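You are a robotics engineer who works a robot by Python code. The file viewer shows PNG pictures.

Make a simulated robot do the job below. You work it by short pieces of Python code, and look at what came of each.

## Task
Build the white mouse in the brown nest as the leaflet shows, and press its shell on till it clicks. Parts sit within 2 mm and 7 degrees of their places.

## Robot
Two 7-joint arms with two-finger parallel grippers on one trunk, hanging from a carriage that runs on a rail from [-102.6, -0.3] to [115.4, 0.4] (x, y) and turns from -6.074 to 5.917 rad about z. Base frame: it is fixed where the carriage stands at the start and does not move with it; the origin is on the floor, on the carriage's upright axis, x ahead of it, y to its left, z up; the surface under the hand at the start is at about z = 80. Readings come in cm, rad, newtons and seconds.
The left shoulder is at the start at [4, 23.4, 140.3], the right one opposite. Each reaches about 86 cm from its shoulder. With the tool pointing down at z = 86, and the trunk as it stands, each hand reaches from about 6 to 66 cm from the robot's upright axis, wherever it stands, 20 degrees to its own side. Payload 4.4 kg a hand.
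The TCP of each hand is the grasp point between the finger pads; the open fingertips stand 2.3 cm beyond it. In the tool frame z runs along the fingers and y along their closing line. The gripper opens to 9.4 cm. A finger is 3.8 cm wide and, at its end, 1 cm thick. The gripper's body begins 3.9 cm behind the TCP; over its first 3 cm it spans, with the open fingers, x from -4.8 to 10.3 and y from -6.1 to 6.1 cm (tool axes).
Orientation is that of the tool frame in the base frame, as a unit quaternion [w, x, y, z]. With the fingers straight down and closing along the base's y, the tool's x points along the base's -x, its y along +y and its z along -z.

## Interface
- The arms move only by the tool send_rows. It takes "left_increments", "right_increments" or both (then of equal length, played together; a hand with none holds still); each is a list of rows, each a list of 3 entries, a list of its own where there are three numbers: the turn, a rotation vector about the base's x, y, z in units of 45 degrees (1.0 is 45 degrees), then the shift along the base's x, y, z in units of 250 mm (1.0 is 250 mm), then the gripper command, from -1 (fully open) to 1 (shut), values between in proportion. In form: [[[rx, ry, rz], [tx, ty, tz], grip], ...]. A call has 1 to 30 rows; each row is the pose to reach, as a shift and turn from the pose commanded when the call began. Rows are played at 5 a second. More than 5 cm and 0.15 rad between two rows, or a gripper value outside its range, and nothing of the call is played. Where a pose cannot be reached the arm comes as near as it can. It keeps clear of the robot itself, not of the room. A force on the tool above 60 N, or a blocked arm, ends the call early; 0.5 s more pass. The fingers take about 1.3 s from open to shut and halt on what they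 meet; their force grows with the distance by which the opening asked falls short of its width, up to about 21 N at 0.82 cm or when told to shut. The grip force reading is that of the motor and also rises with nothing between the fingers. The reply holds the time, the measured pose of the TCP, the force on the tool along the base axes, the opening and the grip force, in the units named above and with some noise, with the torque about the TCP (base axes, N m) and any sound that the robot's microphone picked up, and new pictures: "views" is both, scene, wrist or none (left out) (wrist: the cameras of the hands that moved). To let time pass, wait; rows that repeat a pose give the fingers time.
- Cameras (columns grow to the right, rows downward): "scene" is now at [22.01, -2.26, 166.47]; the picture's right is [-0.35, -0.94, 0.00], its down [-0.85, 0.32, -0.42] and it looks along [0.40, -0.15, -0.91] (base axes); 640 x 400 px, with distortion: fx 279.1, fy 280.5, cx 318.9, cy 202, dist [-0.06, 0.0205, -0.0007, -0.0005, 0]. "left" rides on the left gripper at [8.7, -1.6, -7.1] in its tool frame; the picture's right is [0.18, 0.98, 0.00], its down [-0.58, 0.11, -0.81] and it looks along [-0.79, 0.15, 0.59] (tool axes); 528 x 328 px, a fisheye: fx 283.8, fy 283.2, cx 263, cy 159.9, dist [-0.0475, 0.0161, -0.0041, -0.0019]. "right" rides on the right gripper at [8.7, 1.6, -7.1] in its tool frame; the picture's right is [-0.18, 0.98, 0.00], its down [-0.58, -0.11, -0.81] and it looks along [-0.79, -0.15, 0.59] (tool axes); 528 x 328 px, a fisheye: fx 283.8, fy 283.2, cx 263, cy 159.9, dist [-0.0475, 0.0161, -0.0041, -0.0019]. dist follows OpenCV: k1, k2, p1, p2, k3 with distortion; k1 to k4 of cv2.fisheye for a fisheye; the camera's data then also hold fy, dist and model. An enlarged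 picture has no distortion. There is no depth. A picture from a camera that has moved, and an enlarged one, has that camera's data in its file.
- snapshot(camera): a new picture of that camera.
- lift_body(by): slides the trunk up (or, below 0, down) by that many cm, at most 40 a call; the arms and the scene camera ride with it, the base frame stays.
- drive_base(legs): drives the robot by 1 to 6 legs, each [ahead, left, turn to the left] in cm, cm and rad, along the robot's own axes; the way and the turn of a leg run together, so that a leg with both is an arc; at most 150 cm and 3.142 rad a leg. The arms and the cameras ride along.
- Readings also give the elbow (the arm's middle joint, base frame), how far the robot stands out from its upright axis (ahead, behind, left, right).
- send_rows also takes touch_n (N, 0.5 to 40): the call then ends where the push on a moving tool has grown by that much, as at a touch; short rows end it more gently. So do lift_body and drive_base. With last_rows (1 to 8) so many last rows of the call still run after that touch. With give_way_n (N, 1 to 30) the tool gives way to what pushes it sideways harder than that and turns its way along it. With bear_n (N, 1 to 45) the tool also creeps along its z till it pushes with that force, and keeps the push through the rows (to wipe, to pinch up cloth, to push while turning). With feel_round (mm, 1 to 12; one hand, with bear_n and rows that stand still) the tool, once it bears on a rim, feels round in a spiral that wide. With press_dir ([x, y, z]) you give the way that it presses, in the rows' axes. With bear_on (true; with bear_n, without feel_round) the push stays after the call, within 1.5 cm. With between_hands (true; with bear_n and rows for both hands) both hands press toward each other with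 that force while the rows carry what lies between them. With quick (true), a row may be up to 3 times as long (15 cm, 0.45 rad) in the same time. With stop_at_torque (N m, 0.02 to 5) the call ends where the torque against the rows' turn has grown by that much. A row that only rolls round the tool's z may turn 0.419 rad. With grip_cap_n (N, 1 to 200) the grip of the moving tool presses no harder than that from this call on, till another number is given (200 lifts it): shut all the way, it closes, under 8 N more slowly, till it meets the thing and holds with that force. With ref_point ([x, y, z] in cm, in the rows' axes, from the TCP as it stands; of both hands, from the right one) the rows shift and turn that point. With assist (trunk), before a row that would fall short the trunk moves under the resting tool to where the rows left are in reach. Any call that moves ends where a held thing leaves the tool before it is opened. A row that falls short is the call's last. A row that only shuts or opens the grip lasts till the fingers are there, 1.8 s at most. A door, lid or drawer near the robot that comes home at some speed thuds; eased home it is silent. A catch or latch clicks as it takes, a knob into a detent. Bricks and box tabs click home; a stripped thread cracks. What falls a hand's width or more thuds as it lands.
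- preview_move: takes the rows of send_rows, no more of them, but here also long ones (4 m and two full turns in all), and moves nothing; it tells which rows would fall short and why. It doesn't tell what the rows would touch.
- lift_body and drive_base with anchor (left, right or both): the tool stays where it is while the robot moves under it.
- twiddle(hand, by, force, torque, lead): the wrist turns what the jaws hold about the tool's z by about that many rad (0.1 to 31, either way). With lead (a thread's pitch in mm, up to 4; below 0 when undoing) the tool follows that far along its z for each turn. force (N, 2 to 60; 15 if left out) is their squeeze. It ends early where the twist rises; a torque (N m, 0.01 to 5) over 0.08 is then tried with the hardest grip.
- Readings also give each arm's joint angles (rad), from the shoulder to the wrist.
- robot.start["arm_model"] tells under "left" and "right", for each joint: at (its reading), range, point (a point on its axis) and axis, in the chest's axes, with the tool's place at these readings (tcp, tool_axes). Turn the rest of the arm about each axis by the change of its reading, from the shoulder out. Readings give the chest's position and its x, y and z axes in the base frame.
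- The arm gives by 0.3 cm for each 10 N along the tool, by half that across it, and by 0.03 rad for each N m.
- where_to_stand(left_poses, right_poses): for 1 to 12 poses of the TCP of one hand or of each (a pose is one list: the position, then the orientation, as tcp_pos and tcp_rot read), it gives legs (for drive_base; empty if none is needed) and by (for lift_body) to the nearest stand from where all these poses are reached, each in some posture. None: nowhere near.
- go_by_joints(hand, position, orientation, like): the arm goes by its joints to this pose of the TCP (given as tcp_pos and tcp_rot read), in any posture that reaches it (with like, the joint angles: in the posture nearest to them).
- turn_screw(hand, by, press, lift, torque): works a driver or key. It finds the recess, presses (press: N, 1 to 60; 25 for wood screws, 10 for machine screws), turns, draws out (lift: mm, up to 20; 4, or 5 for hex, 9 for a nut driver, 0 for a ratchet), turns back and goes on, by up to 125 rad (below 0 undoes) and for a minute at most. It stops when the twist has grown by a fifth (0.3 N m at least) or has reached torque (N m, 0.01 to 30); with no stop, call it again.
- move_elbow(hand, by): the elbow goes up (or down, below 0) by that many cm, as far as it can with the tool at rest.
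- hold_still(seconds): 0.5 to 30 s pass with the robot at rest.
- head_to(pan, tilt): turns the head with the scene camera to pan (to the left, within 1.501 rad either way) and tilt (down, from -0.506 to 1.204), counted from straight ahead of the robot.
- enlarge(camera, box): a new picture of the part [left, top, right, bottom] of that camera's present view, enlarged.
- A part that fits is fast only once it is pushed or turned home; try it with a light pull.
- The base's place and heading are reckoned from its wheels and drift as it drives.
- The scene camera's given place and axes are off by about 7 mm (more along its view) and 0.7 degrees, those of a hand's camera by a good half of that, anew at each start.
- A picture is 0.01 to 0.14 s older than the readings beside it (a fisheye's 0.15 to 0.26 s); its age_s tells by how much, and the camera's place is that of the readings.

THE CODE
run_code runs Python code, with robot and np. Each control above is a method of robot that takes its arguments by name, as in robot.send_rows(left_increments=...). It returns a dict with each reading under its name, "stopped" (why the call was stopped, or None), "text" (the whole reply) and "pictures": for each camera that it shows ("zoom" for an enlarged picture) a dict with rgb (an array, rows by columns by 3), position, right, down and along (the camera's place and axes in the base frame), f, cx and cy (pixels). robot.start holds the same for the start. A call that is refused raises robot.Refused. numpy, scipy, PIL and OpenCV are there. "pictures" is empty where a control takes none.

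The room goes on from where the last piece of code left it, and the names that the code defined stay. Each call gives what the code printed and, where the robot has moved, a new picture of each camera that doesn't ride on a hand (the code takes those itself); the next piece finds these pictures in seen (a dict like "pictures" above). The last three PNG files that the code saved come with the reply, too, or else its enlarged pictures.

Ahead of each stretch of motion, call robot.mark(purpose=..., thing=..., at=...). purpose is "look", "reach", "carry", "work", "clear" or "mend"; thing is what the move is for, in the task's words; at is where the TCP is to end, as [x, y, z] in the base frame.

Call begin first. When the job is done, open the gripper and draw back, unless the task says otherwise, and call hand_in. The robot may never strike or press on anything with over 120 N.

Request:
begin()

```text
The code runs in /workdir/runs/start0.
time: 0.0
left_tcp_pos: [56.46, 22.3, 114.66]
left_tcp_rot: [-0.001, 0.0, 1.0, 0.0]
left_ft_force: [0.6, 0.0, 0.1]
left_wrist_torque: [-0.05, 0.01, -0.01]
left_finger_gap: 9.43
left_gripper_force: 0.1
left_joint angles: [0.82, 0.468, -0.634, 1.599, 0.85, -2.011, 0.641]
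left_elbow: [30.94, 38.59, 119.16]
right_tcp_pos: [52.48, -26.21, 110.43]
right_tcp_rot: [0.0, 0.0, 1.0, 0.0]
right_ft_force: [-0.3, 0.2, 0.0]
right_wrist_torque: [0.0, 0.0, -0.02]
right_finger_gap: 9.4
right_gripper_force: 0.1
right_joint angles: [0.623, 0.518, -0.499, 1.726, 0.773, -2.011, 0.569]
right_elbow: [25.58, -40.55, 115.09]
trunk travel left (down, up): [-54.0, 23.0]
robot x, y, heading: [0.02, 0.02, -0.003]
stands out: [62.0, 9.4, 46.9, 48.8]
chest position: [0.01, -0.01, 140.41]
chest axes: [[1.0, 0.0, 0.0], [0.0, 1.0, 0.0], [0.0, 0.0, 1.0]]
head pan, tilt: [-0.36, 1.134]
at 0 s; pictures: scene
```

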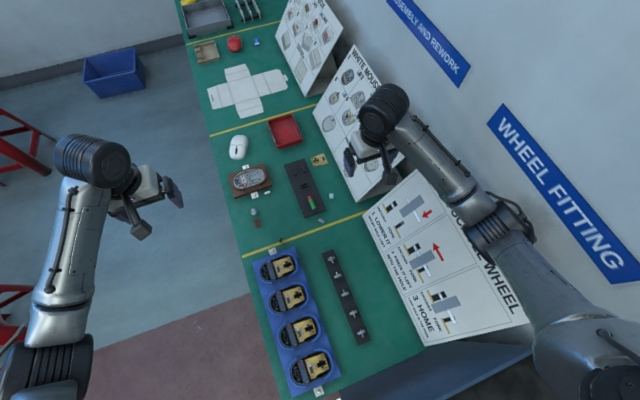

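```python
import numpy as np
from PIL import Image
print(robot.start.keys())
p=robot.start['pictures']['scene']
print({k:v for k,v in p.items() if k!='rgb'})
print(robot.start['arm_model'])
def sv(r,name,cam=None):
    pics=r['pictures']
    k=cam or list(pics.keys())[0]
    Image.fromarray(np.asarray(pics[k]['rgb']).astype('uint8')).save(name)
    return pics[k]
a=sv(robot.enlarge(camera='scene',box=[210,110,350,230]),'a.png')
b=sv(robot.enlarge(camera='scene',box=[300,35,420,210]),'b.png')
c=sv(robot.snapshot(camera='right'),'c.png')
print({k:v for k,v in a.items() if k!='rgb'}, a['rgb'].shape)
```

```text
dict_keys(['stopped', 'text', 'time', 'left_tcp_pos', 'left_tcp_rot', 'left_ft_force', 'left_wrist_torque', 'left_finger_gap', 'left_gripper_force', 'left_joint angles', 'left_elbow', 'right_tcp_pos', 'right_tcp_rot', 'right_ft_force', 'right_wrist_torque', 'right_finger_gap', 'right_gripper_force', 'right_joint angles', 'right_elbow', 'trunk travel left (down, up)', 'robot x, y, heading', 'stands out', 'chest position', 'chest axes', 'head pan, tilt', 'pictures', 'arm_model'])
{'position': array([ 22.01,  -2.26, 166.47]), 'right': array([-0.3526, -0.9358,  0.    ]), 'down': array([-0.8478,  0.3195, -0.4234]), 'along': array([ 0.3962, -0.1493, -0.906 ]), 'f': 279.1, 'cx': 318.9, 'cy': 202.0, 'fy': 280.5, 'dist': array([-0.06  ,  0.0205, -0.0007, -0.0005,  0.    ]), 'model': 'radial', 'age_s': 0.133}
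{'left': {'at': [0.82048, 0.46722, -0.63303, 1.59942, 0.85067, -2.0101, 0.64071], 'range': [[-1.15192, 2.96706], [-0.40143, 2.56563], [-2.56563, 2.56563], [0.03491, 2.51327], [-2.86234, 2.86234], [-2.00713, 2.00713], [-3.00197, 3.00197]], 'point': [[4.0, 16.14, 0.0], [4.0, 23.44, 0.0], [11.34, 28.5, -6.84], [30.78, 38.65, -21.52], [40.45, 34.38, -18.96], [56.51, 22.4, -9.55], [56.51, 22.4, -15.05]], 'axis': [[0.0, -1.0, 0.0], [0.6819, 0.0, 0.7314], [-0.653, -0.4504, 0.6088], [-0.1379, -0.7198, -0.6804], [-0.7256, 0.5409, -0.4253], [-0.5977, -0.8017, 0.0], [0.0, 0.0, 1.0]], 'slides': [False, False, False, False, False, False, False], 'tcp': [56.51, 22.4, -25.75], 'tool_axes': [[-1.0, -0.0001, 0.0], [-0.0001, 1.0, 0.0], [0.0, 0.0, -1.0]]}, 'right': {'at': [0.62238, 0.51854, -0.49882, 1.72665, 0.77283, -2.00975, 0.56845], 'range': [[-1.15192, 2.96706], [-0.40143, 2.56563], [-2.56563, 2.56563], [0.03491, 2.51327], [-2.86234, 2.86234], [-2.00713, 2.00713], [-3.00197, 3.00197]], 'point': [[4.0, -16.14, 0.0], [4.0, -23.43, 0.0], [9.69, -29.0, -7.93], [25.63, -40.7, -25.43], [35.55, -36.95, -23.03], [52.43, -26.16, -13.62], [52.43, -26.16, -19.12]], 'axis': [[0.0, -1.0, 0.0], [-0.8125, 0.0, -0.5829], [0.5063, -0.4956, -0.7057], [0.135, -0.7627, 0.6325], [0.7628, 0.4874, 0.425], [0.5382, -0.8428, 0.0007], [0.0003, -0.0007, -1.0]], 'slides': [False, False, False, False, False, False, False], 'tcp': [52.44, -26.17, -29.82], 'tool_axes': [[-1.0, 0.0001, -0.0003], [0.0001, 1.0, -0.0007], [0.0003, -0.0007, -1.0]]}}
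{'position': array([ 22.01,  -2.26, 166.47]), 'right': array([-0.3526, -0.9358,  0.    ]), 'down': array([-0.8478,  0.3195, -0.4234]), 'along': array([ 0.3962, -0.1493, -0.906 ]), 'f': 915.8, 'cx': 449.7, 'cy': 304.3, 'age_s': 0.133} (397, 640, 3)
at 0 s; pictures: a.png, b.png, c.png
```

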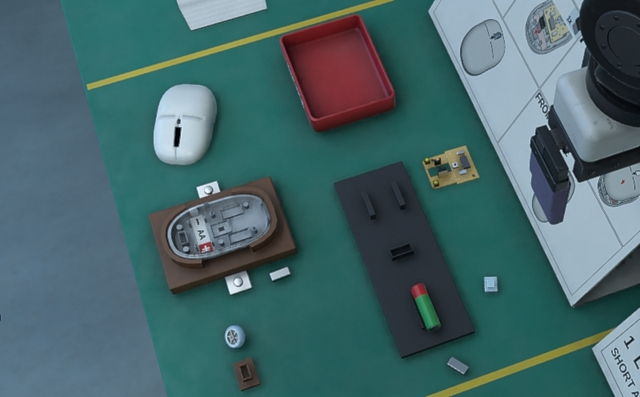

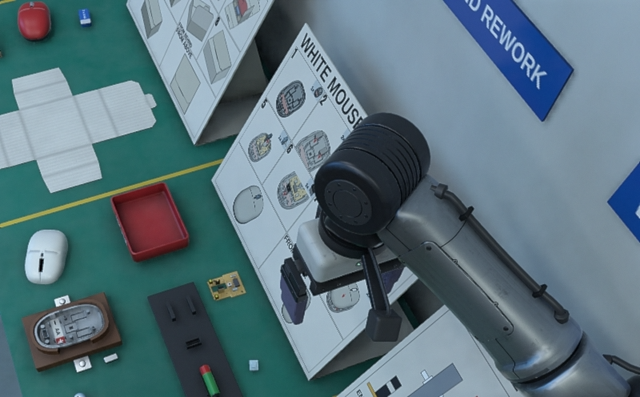

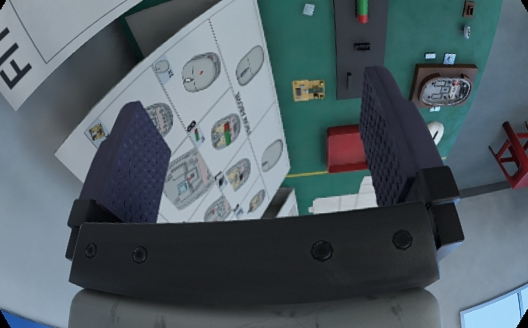

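```python
a=sv(robot.enlarge(camera='right',box=[130,0,310,120]),'a.png')
b=sv(robot.enlarge(camera='right',box=[140,100,310,230]),'b.png')
c=sv(robot.snapshot(camera='left'),'c.png')
```

```text
at 0 s; pictures: a.png, b.png, c.png
```

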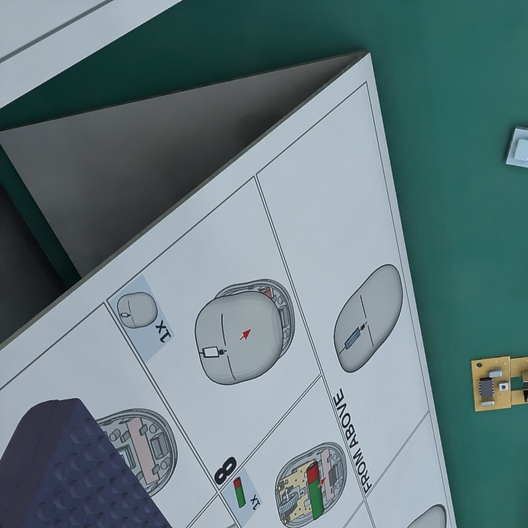

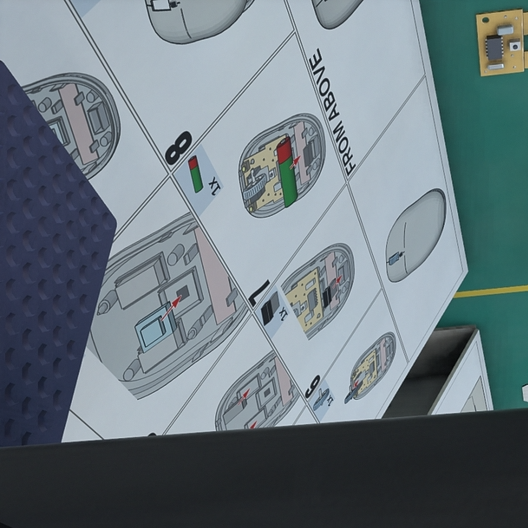

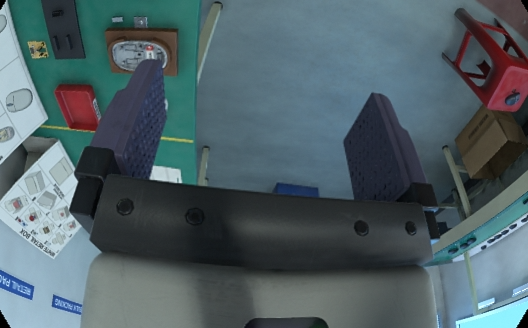

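```python
import cv2
def ray(p,u,v):
    model=p.get('model')
    fx=p['f']; fy=p.get('fy',fx)
    K=np.array([[fx,0,p['cx']],[0,fy,p['cy']],[0,0,1.]])
    pt=np.array([[[u,v]]],float)
    if model is None or 'dist' not in p: x,y=(u-p['cx'])/fx,(v-p['cy'])/fy
    elif model=='radial': x,y=cv2.undistortPoints(pt,K,np.array(p['dist'],float))[0,0]
    else: x,y=cv2.fisheye.undistortPoints(pt,K,np.array(p['dist'],float))[0,0]
    d=x*np.array(p['right'])+y*np.array(p['down'])+np.array(p['along'])
    return d/np.linalg.norm(d)
def onz(p,u,v,z):
    d=ray(p,u,v); o=np.array(p['position']); return o+d*(z-o[2])/d[2]
def proj(p,P):
    P=np.atleast_2d(np.array(P,float))-np.array(p['position'])
    c=np.stack([P@np.array(p['right']),P@np.array(p['down']),P@np.array(p['along'])],1)
    fx=p['f']; fy=p.get('fy',fx)
    x=c[:,0]/c[:,2]; y=c[:,1]/c[:,2]
    m=p.get('model')
    if m is None or 'dist' not in p: pass
    elif m=='radial':
        k1,k2,p1,p2,k3=p['dist']; r2=x*x+y*y; s=1+k1*r2+k2*r2**2+k3*r2**3
        x,y=x*s+2*p1*x*y+p2*(r2+2*x*x), y*s+p1*(r2+2*y*y)+2*p2*x*y
    else:
        k=p['dist']; r=np.hypot(c[:,0],c[:,1]); th=np.arctan2(r,c[:,2]); td=th*(1+k[0]*th**2+k[1]*th**4+k[2]*th**6+k[3]*th**8)
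        x=c[:,0]/np.maximum(r,1e-9)*td; y=c[:,1]/np.maximum(r,1e-9)*td
    return np.stack([fx*x+p['cx'],fy*y+p['cy']],1)
def tri(obs):
    A=np.zeros((3,3)); b=np.zeros(3); L=[]
    for p,u,v in obs:
        d=ray(p,u,v); o=np.array(p['position']); M=np.eye(3)-np.outer(d,d); A+=M; b+=M@o; L.append((M,o))
    X=np.linalg.solve(A,b)
    return X,[round(float(np.linalg.norm(M@(X-o))),2) for M,o in L]
np.set_printoptions(precision=3,suppress=True)
S0=robot.snapshot(camera='scene')['pictures']['scene']
R0=robot.snapshot(camera='right')['pictures']['right']
L0=robot.snapshot(camera='left')['pictures']['left']
print({k:v for k,v in R0.items() if k!='rgb'})
print('board',tri([(S0,319,160),(R0,308,90),(L0,38,50)]))
print('nest',tri([(S0,249,179),(R0,445,90),(L0,138,54)]))
for n,uv in dict(nest=(249,179),shell=(238,147),board=(319,160),batt=(310,202),lens=(331,196),wheel=(254,212),lf0=(313,112),lf1=(356,202),edge0=(211,136),edge1=(242,257)).items(): print(n,onz(S0,*uv,80))
a=sv(robot.enlarge(camera='scene',box=[222,155,282,235]),'a.png')
b=sv(robot.enlarge(camera='scene',box=[278,145,345,230]),'b.png')
c=sv(robot.enlarge(camera='right',box=[400,0,500,125]),'c.png')
```

```text
{'position': array([ 43.66, -24.55, 117.56]), 'right': array([ 0.184,  0.983, -0.   ]), 'down': array([ 0.581, -0.109,  0.806]), 'along': array([ 0.793, -0.148, -0.591]), 'f': 283.8, 'cx': 263.0, 'cy': 159.9, 'fy': 283.2, 'dist': array([-0.048,  0.016, -0.004, -0.002]), 'model': 'fisheye', 'age_s': 0.217}
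board (array([ 76.092, -22.649,  78.84 ]), [0.3, 0.25, 0.53])
nest (array([75.731,  3.56 , 81.689]), [0.21, 0.45, 0.66])
nest [77.054  3.659 80.   ]
shell [92.063  4.116 80.   ]
board [ 75.7   -22.533  80.   ]
batt [ 60.897 -13.661  80.   ]
lens [ 60.48  -21.224  80.   ]
wheel [64.072  5.286 80.   ]
lf0 [ 98.112 -28.391  80.   ]
lf1 [ 55.344 -28.396  80.   ]
edge0 [100.986  12.817  80.   ]
edge1 [50.544 12.884 80.   ]
at 0 s; pictures: a.png, b.png, c.png
```

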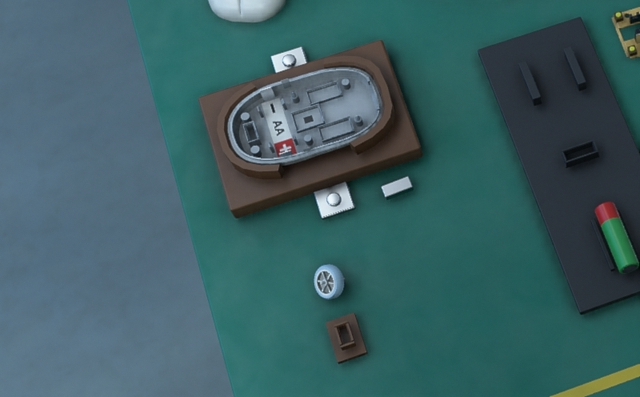

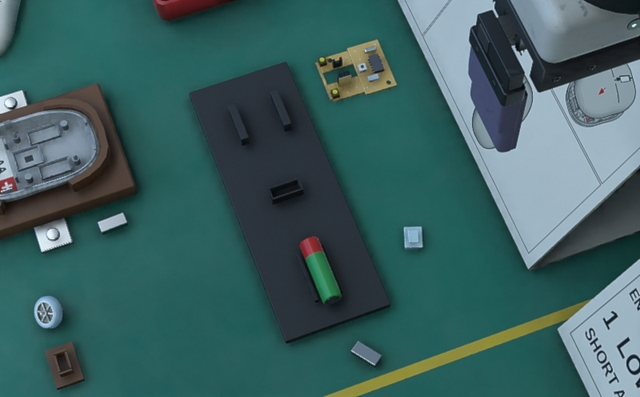

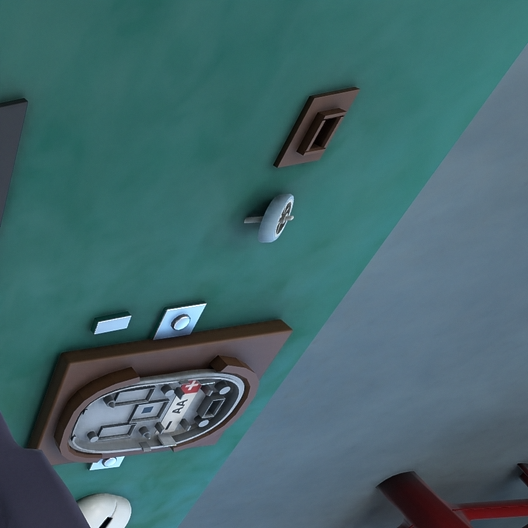

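```python
d=ray(S0,355,45); o=S0['position']; TL=o+d*(98.1-o[0])/d[0]; print(TL)
d=ray(R0,55,153); o=R0['position']; TR=o+d*(55.3-o[0])/d[0]; print(TR)
print(tri([(S0,313,112),(R0,290,171),(L0,48,118)]))
def zoom(cam,box): return robot.enlarge(camera=cam,box=[int(round(x)) for x in box])['pictures']['zoom']
def warp(p,O,U,V,w,h,res):
    us,vs=np.meshgrid(np.arange(int(w/res))*res,np.arange(int(h/res))*res)
    P=np.array(O)+us[...,None]*np.array(U)+vs[...,None]*np.array(V)
    uv=proj(p,P.reshape(-1,3)).reshape(us.shape+(2,)).astype('float32')
    im=cv2.remap(np.asarray(p['rgb']).astype('uint8'),uv[...,0],uv[...,1],cv2.INTER_CUBIC)
    H,W=p['rgb'].shape[:2]
    m=(uv[...,0]>1)&(uv[...,0]<W-2)&(uv[...,1]>1)&(uv[...,1]<H-2)
    return im,m
Image.fromarray(zoom('scene',[315,45,385,115])['rgb']).save('a.png')
Image.fromarray(zoom('scene',[310,85,380,140])['rgb']).save('b.png')
Image.fromarray(zoom('right',[150,130,250,225])['rgb']).save('c.png')
```

```text
[ 98.1   -43.81  105.695]
[ 55.3   -45.025 105.664]
(array([ 98.248, -28.371,  79.59 ]), [0.2, 1.08, 1.26])
at 0 s; pictures: a.png, b.png, c.png
```

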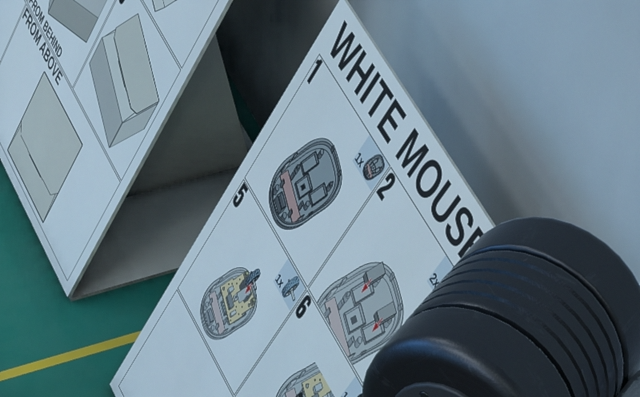

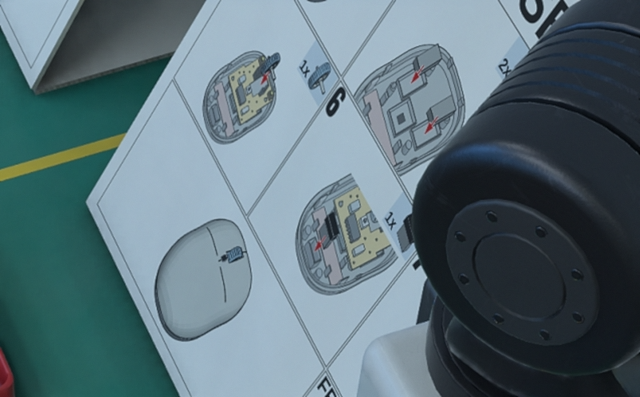

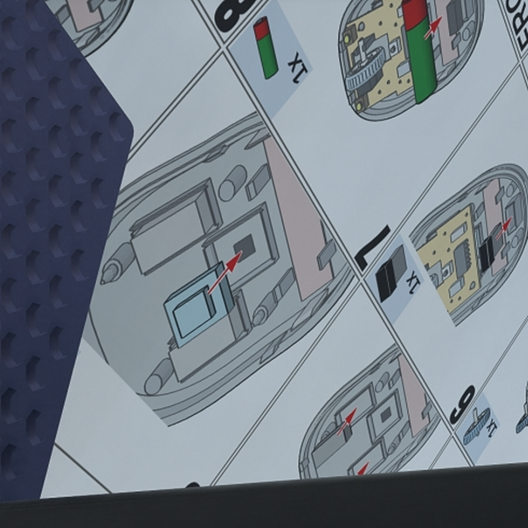

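```python
BL=np.array([98.2,-28.4,80.]); TLp=np.array([98.2,-44.3,105.7])
U=np.array([-1.,0,0]); V=(BL-TLp); Hh=np.linalg.norm(V); V/=Hh
def mosaic(cam,boxes,O,U,V,w,h,res):
    out=None
    for b in boxes:
        p=zoom(cam,b); im,m=warp(p,O,U,V,w,h,res)
        if out is None: out=np.zeros_like(im)
        out[m]=im[m]
    return out
bx=[[x,y,x+90,y+90] for x in (50,130,210) for y in (0,70,140)]
M=mosaic('right',bx,TLp,U,V,43.5,Hh+1,0.03)
Image.fromarray(M).save('a.png')
Image.fromarray(zoom('scene',[285,165,335,228])['rgb']).save('b.png')
Image.fromarray(zoom('right',[285,0,395,105])['rgb']).save('c.png')
```

```text
at 0 s; pictures: a.png, b.png, c.png
```

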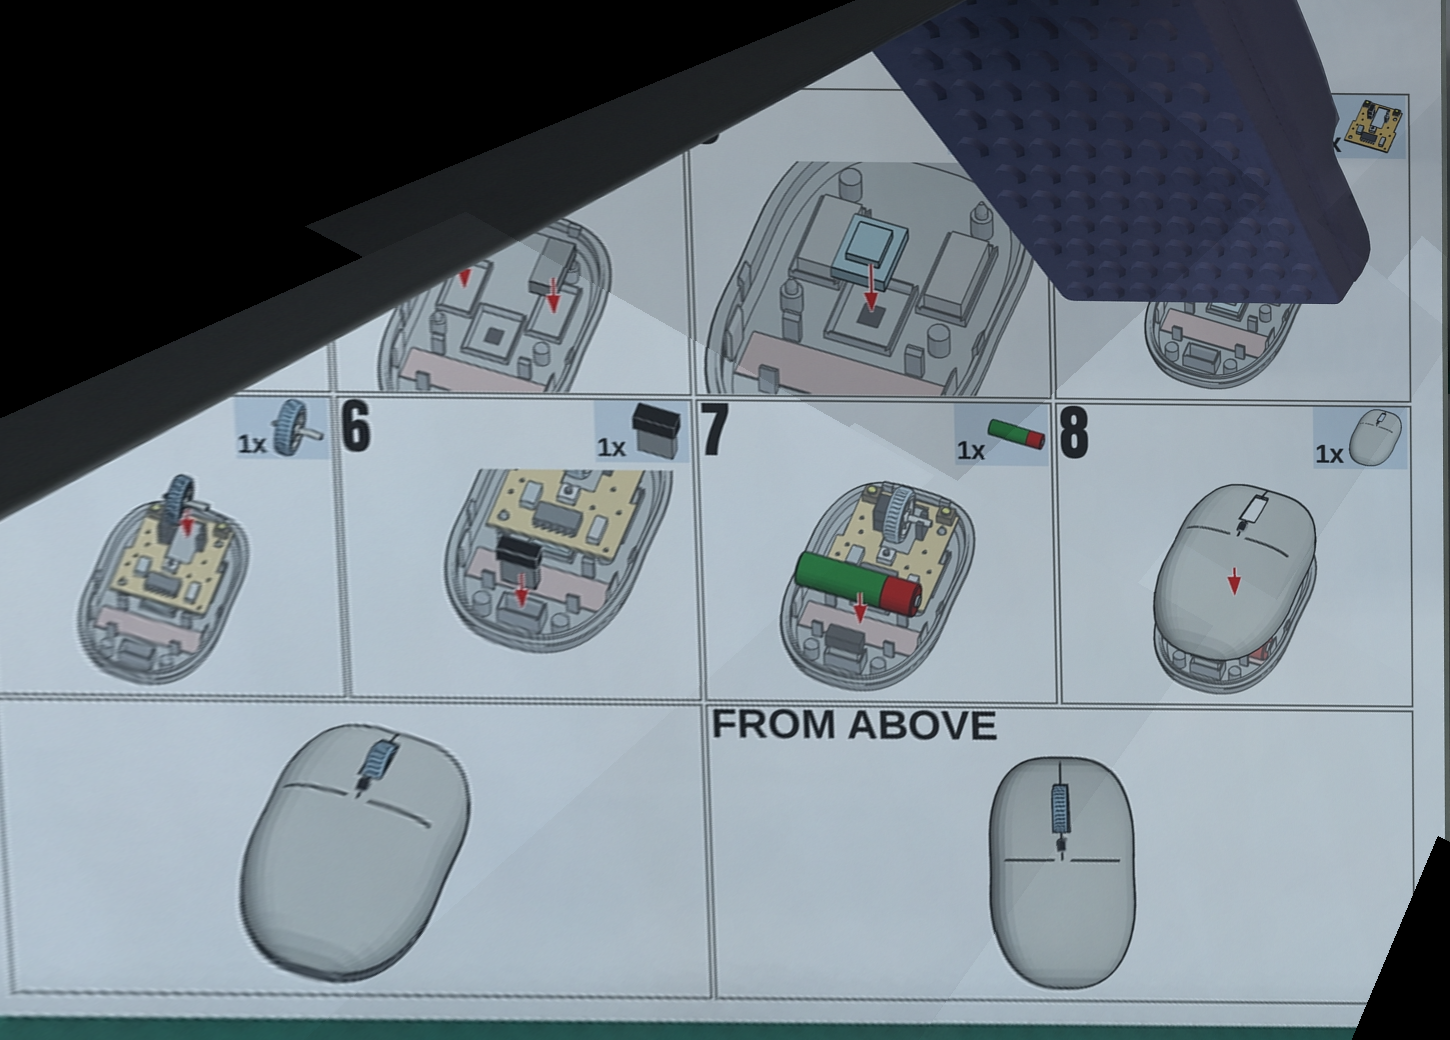

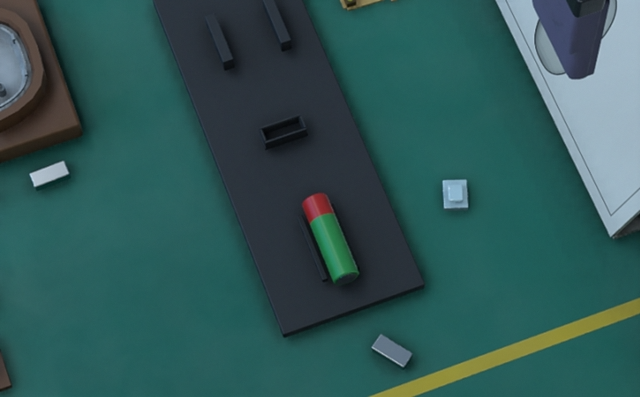

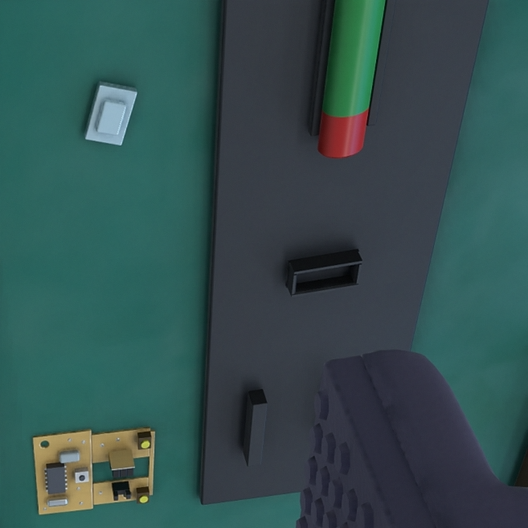

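```python
Image.fromarray(zoom('left',[95,0,185,85])['rgb']).save('a.png')
Image.fromarray(zoom('scene',[215,105,320,170])['rgb']).save('b.png')
bx=[[x,y,x+64,y+40] for x in (200,250,300) for y in (95,125,155,185,215)]
M=mosaic('scene',bx,[102,15,80],[0,-1,0],[-1,0,0],50,55,0.04)
Image.fromarray(M).save('c.png')
```

```text
at 0 s; pictures: a.png, b.png, c.png
```

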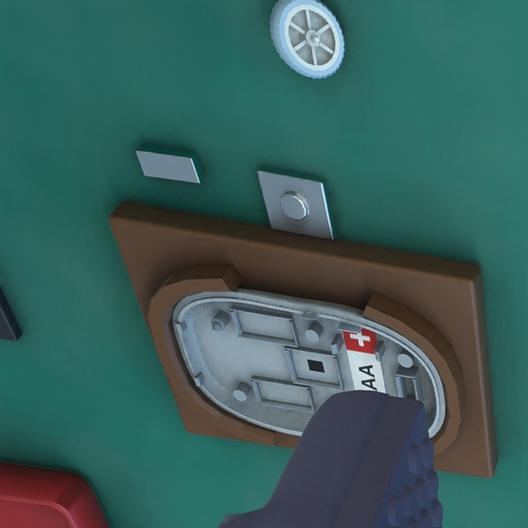

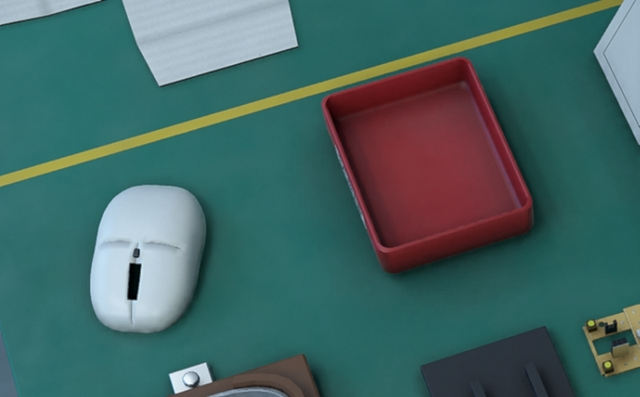

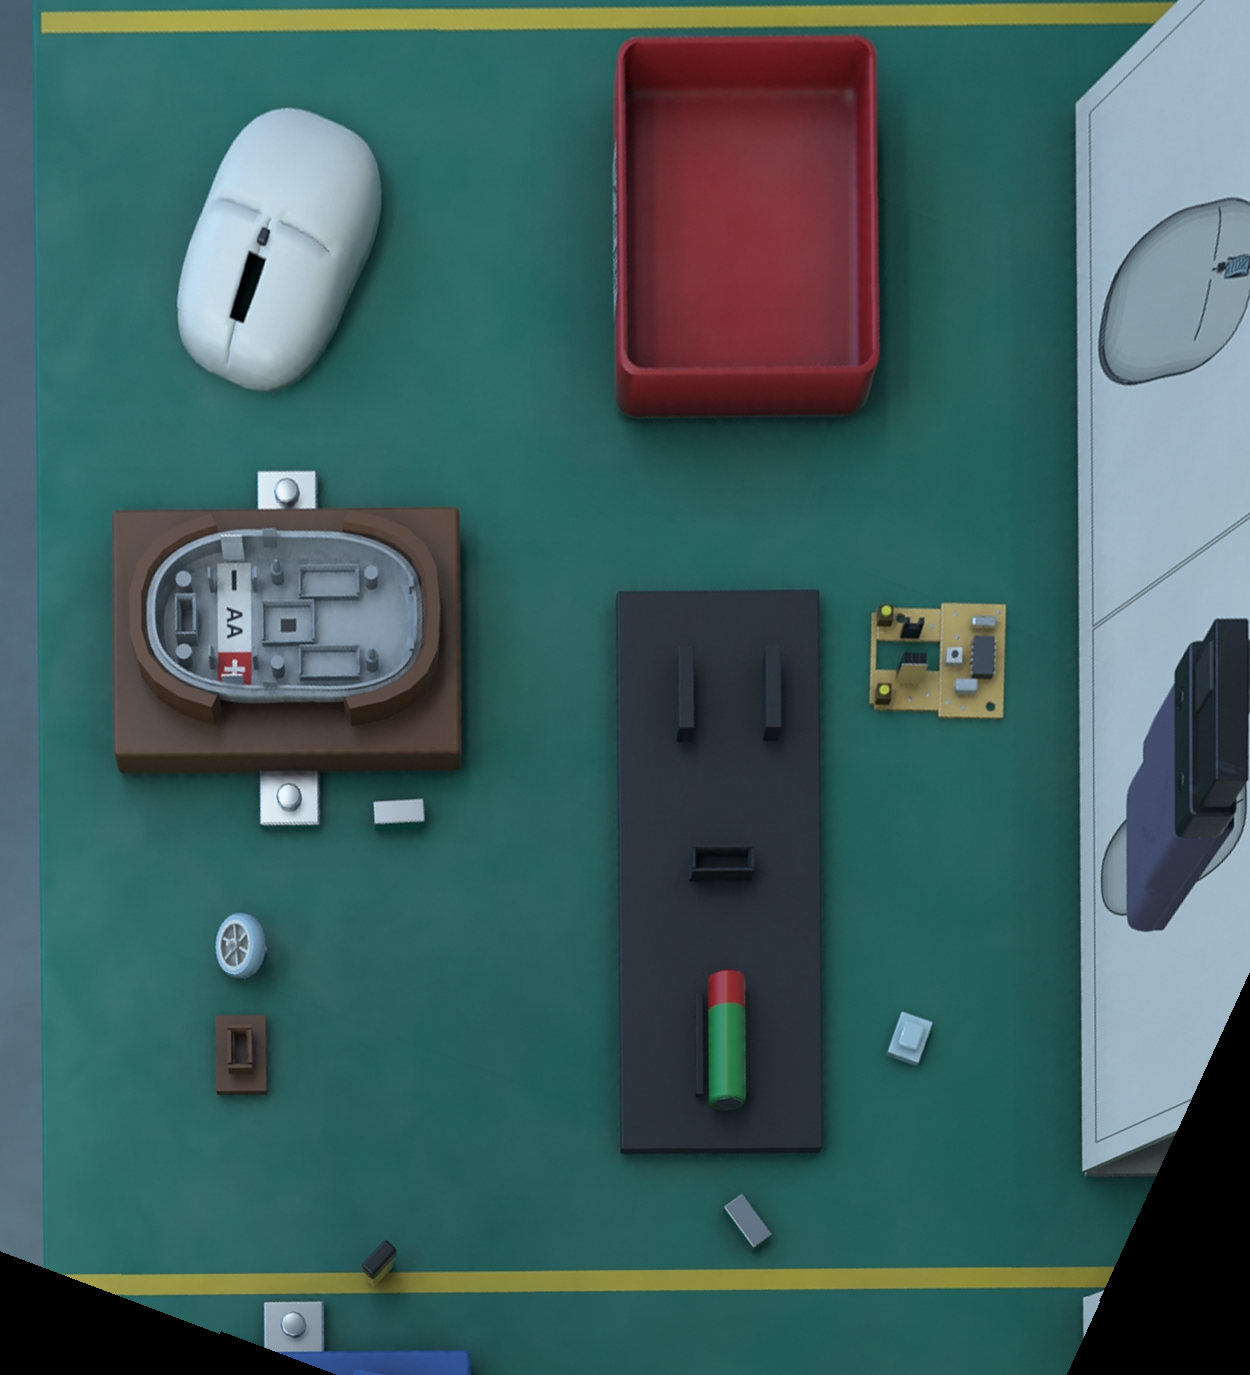

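```python
Image.fromarray(zoom('scene',[100,160,200,245])['rgb']).save('a.png')
Image.fromarray(zoom('left',[310,70,470,230])['rgb']).save('b.png')
Image.fromarray(zoom('left',[55,45,215,205])['rgb']).save('c.png')
r=robot.snapshot(camera='left'); print(r.keys()); print(r['text'])
for i in range(5):
    p=robot.snapshot(camera='left')['pictures']['left']; print(p['position'],p['along'].round(5).tolist(),p['right'].round(5).tolist())
```

```text
dict_keys(['stopped', 'text', 'taken', 'pictures'])
taken
[ 47.89  20.63 121.63] [0.7922, 0.1491, -0.5918] [-0.1848, 0.9828, 0.0003]
[ 47.89  20.63 121.63] [0.7922, 0.1491, -0.5918] [-0.1848, 0.9828, 0.0003]
[ 47.89  20.63 121.63] [0.7922, 0.1491, -0.5918] [-0.1848, 0.9828, 0.0003]
[ 47.89  20.63 121.63] [0.7922, 0.1491, -0.5918] [-0.1848, 0.9828, 0.0003]
[ 47.89  20.63 121.63] [0.7922, 0.1491, -0.5918] [-0.1848, 0.9828, 0.0003]
at 0 s; pictures: a.png, b.png, c.png
```

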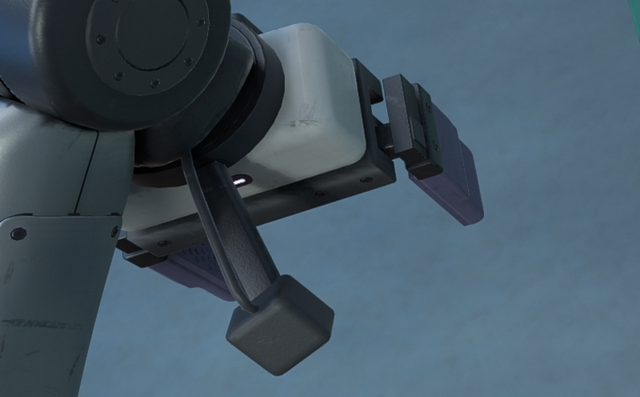

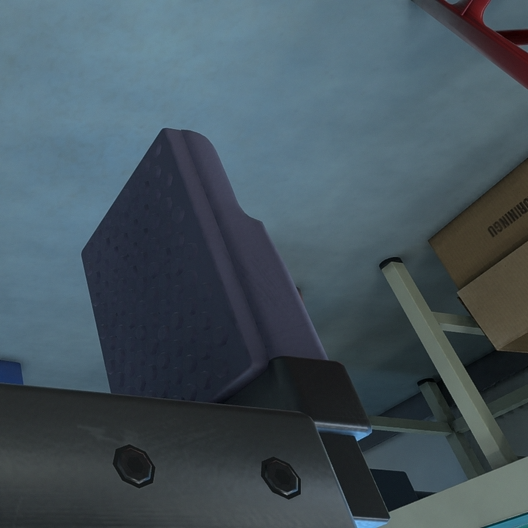

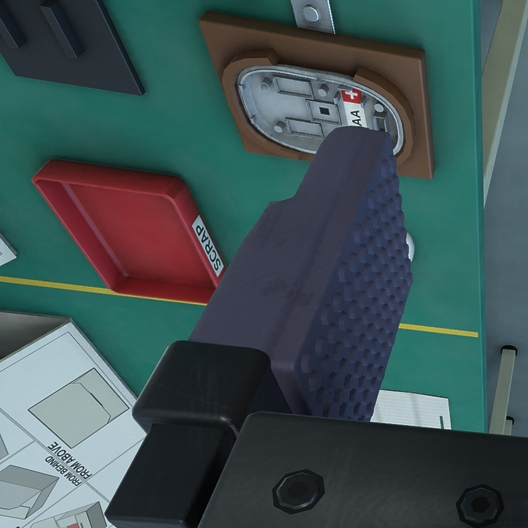

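```python
from scipy.spatial.transform import Rotation as Rot
from PIL import ImageDraw
def q2R(q): return Rot.from_quat([q[1],q[2],q[3],q[0]]).as_matrix()
def R2q(R):
    q=Rot.from_matrix(R).as_quat(); return [float(q[3]),float(q[0]),float(q[1]),float(q[2])]
def intool(p,pos,R):
    q=dict(p); q['position']=R.T@(np.array(p['position'])-np.array(pos))
    for k in('right','down','along'): q[k]=R.T@np.array(p[k])
    return q
st=robot.start
def grid(im,u0,v0,su,sv_,res,step=1.0,col=(255,255,0)):
    I=Image.fromarray(im).convert('RGB'); D=ImageDraw.Draw(I,'RGBA'); H,W=im.shape[:2]
    lo,hi=sorted([u0,u0+su*W*res])
    for k in np.arange(np.ceil(lo/step)*step,hi,step):
        x=(k-u0)/su/res; D.line([(x,0),(x,H)],fill=col+(70,)); D.text((x+2,2),'%.1f'%k,fill=col)
    lo,hi=sorted([v0,v0+sv_*H*res])
    for k in np.arange(np.ceil(lo/step)*step,hi,step):
        y=(k-v0)/sv_/res; D.line([(0,y),(W,y)],fill=col+(70,)); D.text((2,y+2),'%.1f'%k,fill=col)
    return np.array(I)
def bright(im,g=0.6): return (255*(im/255.)**g).astype('uint8')
Rl=q2R(st['left_tcp_rot']); pl=st['left_tcp_pos']
FZ={}
FZ['Lp']=intool(zoom('left',[310,70,470,230]),pl,Rl); FZ['Lm']=intool(zoom('left',[55,45,215,205]),pl,Rl)
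print({k:v for k,v in FZ['Lp'].items() if k!='rgb'})
ims=[]
for k,y in(('Lp',4.7),('Lm',-4.7)):
    im,m=warp(FZ[k],[-3,y,-4],[1,0,0],[0,0,1],6,7.5,0.01); ims.append(grid(bright(im),-3,-4,1,1,0.01))
Image.fromarray(np.hstack(ims)).save('a.png')
Rr=q2R(st['right_tcp_rot']); pr=st['right_tcp_pos']
FZ['Rp']=intool(zoom('right',[320,50,480,210]),pr,Rr); FZ['Rm']=intool(zoom('right',[50,80,210,240]),pr,Rr)
print({k:v for k,v in FZ['Rp'].items() if k!='rgb'})
ims=[]
for k,y in(('Rp',4.7),('Rm',-4.7)):
    im,m=warp(FZ[k],[-3,y,-4],[1,0,0],[0,0,1],6,7.5,0.01); ims.append(grid(bright(im),-3,-4,1,1,0.01))
Image.fromarray(np.hstack(ims)).save('b.png')
```

```text
{'position': array([ 8.584, -1.67 , -6.953]), 'right': array([0.185, 0.983, 0.   ]), 'down': array([-0.58 ,  0.109, -0.807]), 'along': array([-0.793,  0.149,  0.59 ]), 'f': 652.7, 'cx': -109.5, 'cy': 296.8, 'age_s': 0.178}
{'position': array([ 8.82,  1.66, -7.13]), 'right': array([-0.184,  0.983,  0.   ]), 'down': array([-0.581, -0.109, -0.806]), 'along': array([-0.793, -0.148,  0.591]), 'f': 598.3, 'cx': -122.9, 'cy': 358.6, 'age_s': 0.217}
at 0 s; pictures: a.png, b.png
```

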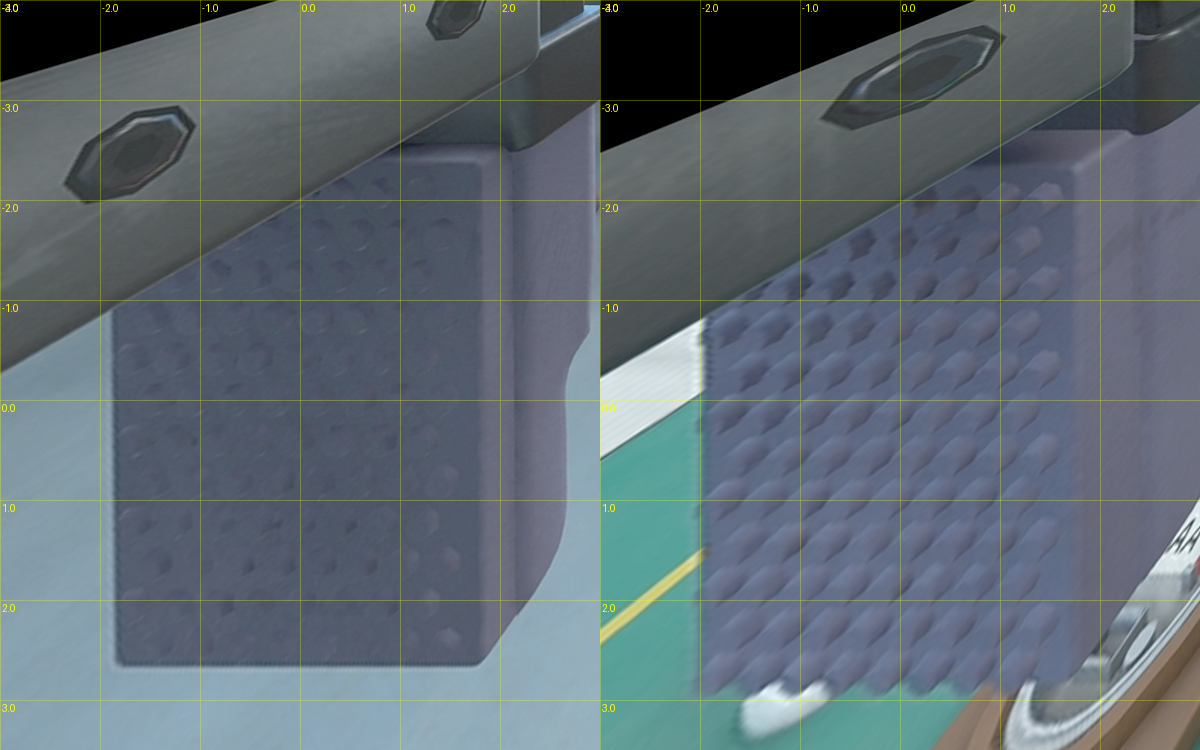

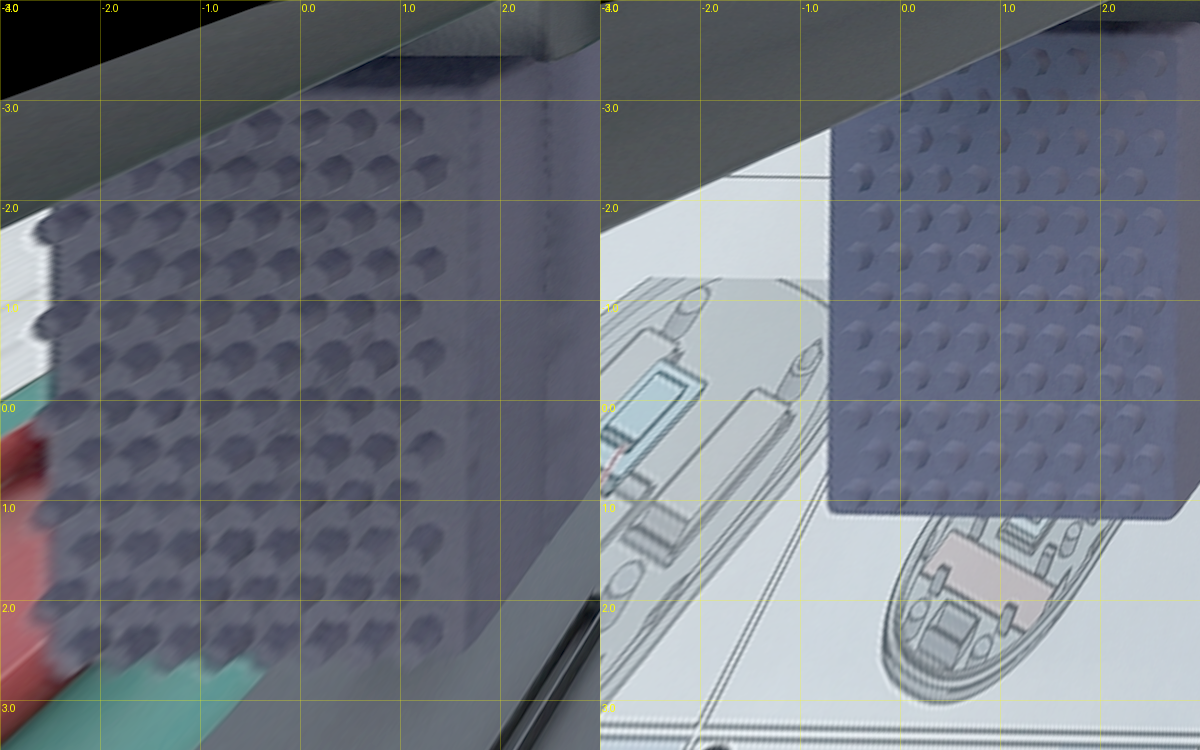

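```python
def up(p,s):
    q=dict(p); q['rgb']=cv2.resize(np.asarray(p['rgb']).astype('uint8'),None,fx=s,fy=s,interpolation=cv2.INTER_CUBIC)
    q['f']=p['f']*s; q['cx']=(p['cx']+.5)*s-.5; q['cy']=(p['cy']+.5)*s-.5
    if 'fy' in p: q['fy']=p['fy']*s
    return q
def save(p,n): Image.fromarray(np.asarray(p['rgb'] if isinstance(p,dict) else p).astype('uint8')).save(n)
nS=up(zoom('scene',[229,166,271,192]),2); nR=up(zoom('right',[415,62,475,122]),2); nL=up(zoom('left',[107,22,171,86]),2)
save(nS,'a.png');save(nR,'b.png');save(nL,'c.png')
r=robot.preview_move(left_increments=[[[0,0,0],[-0.6,-0.9,-1.2],-1]]); print(r)
```

```text
{'stopped': None, 'text': 'every row is in reach', 'every row is in reach': '', 'pictures': {}}
at 0 s; pictures: scene, a.png, b.png, c.png
```

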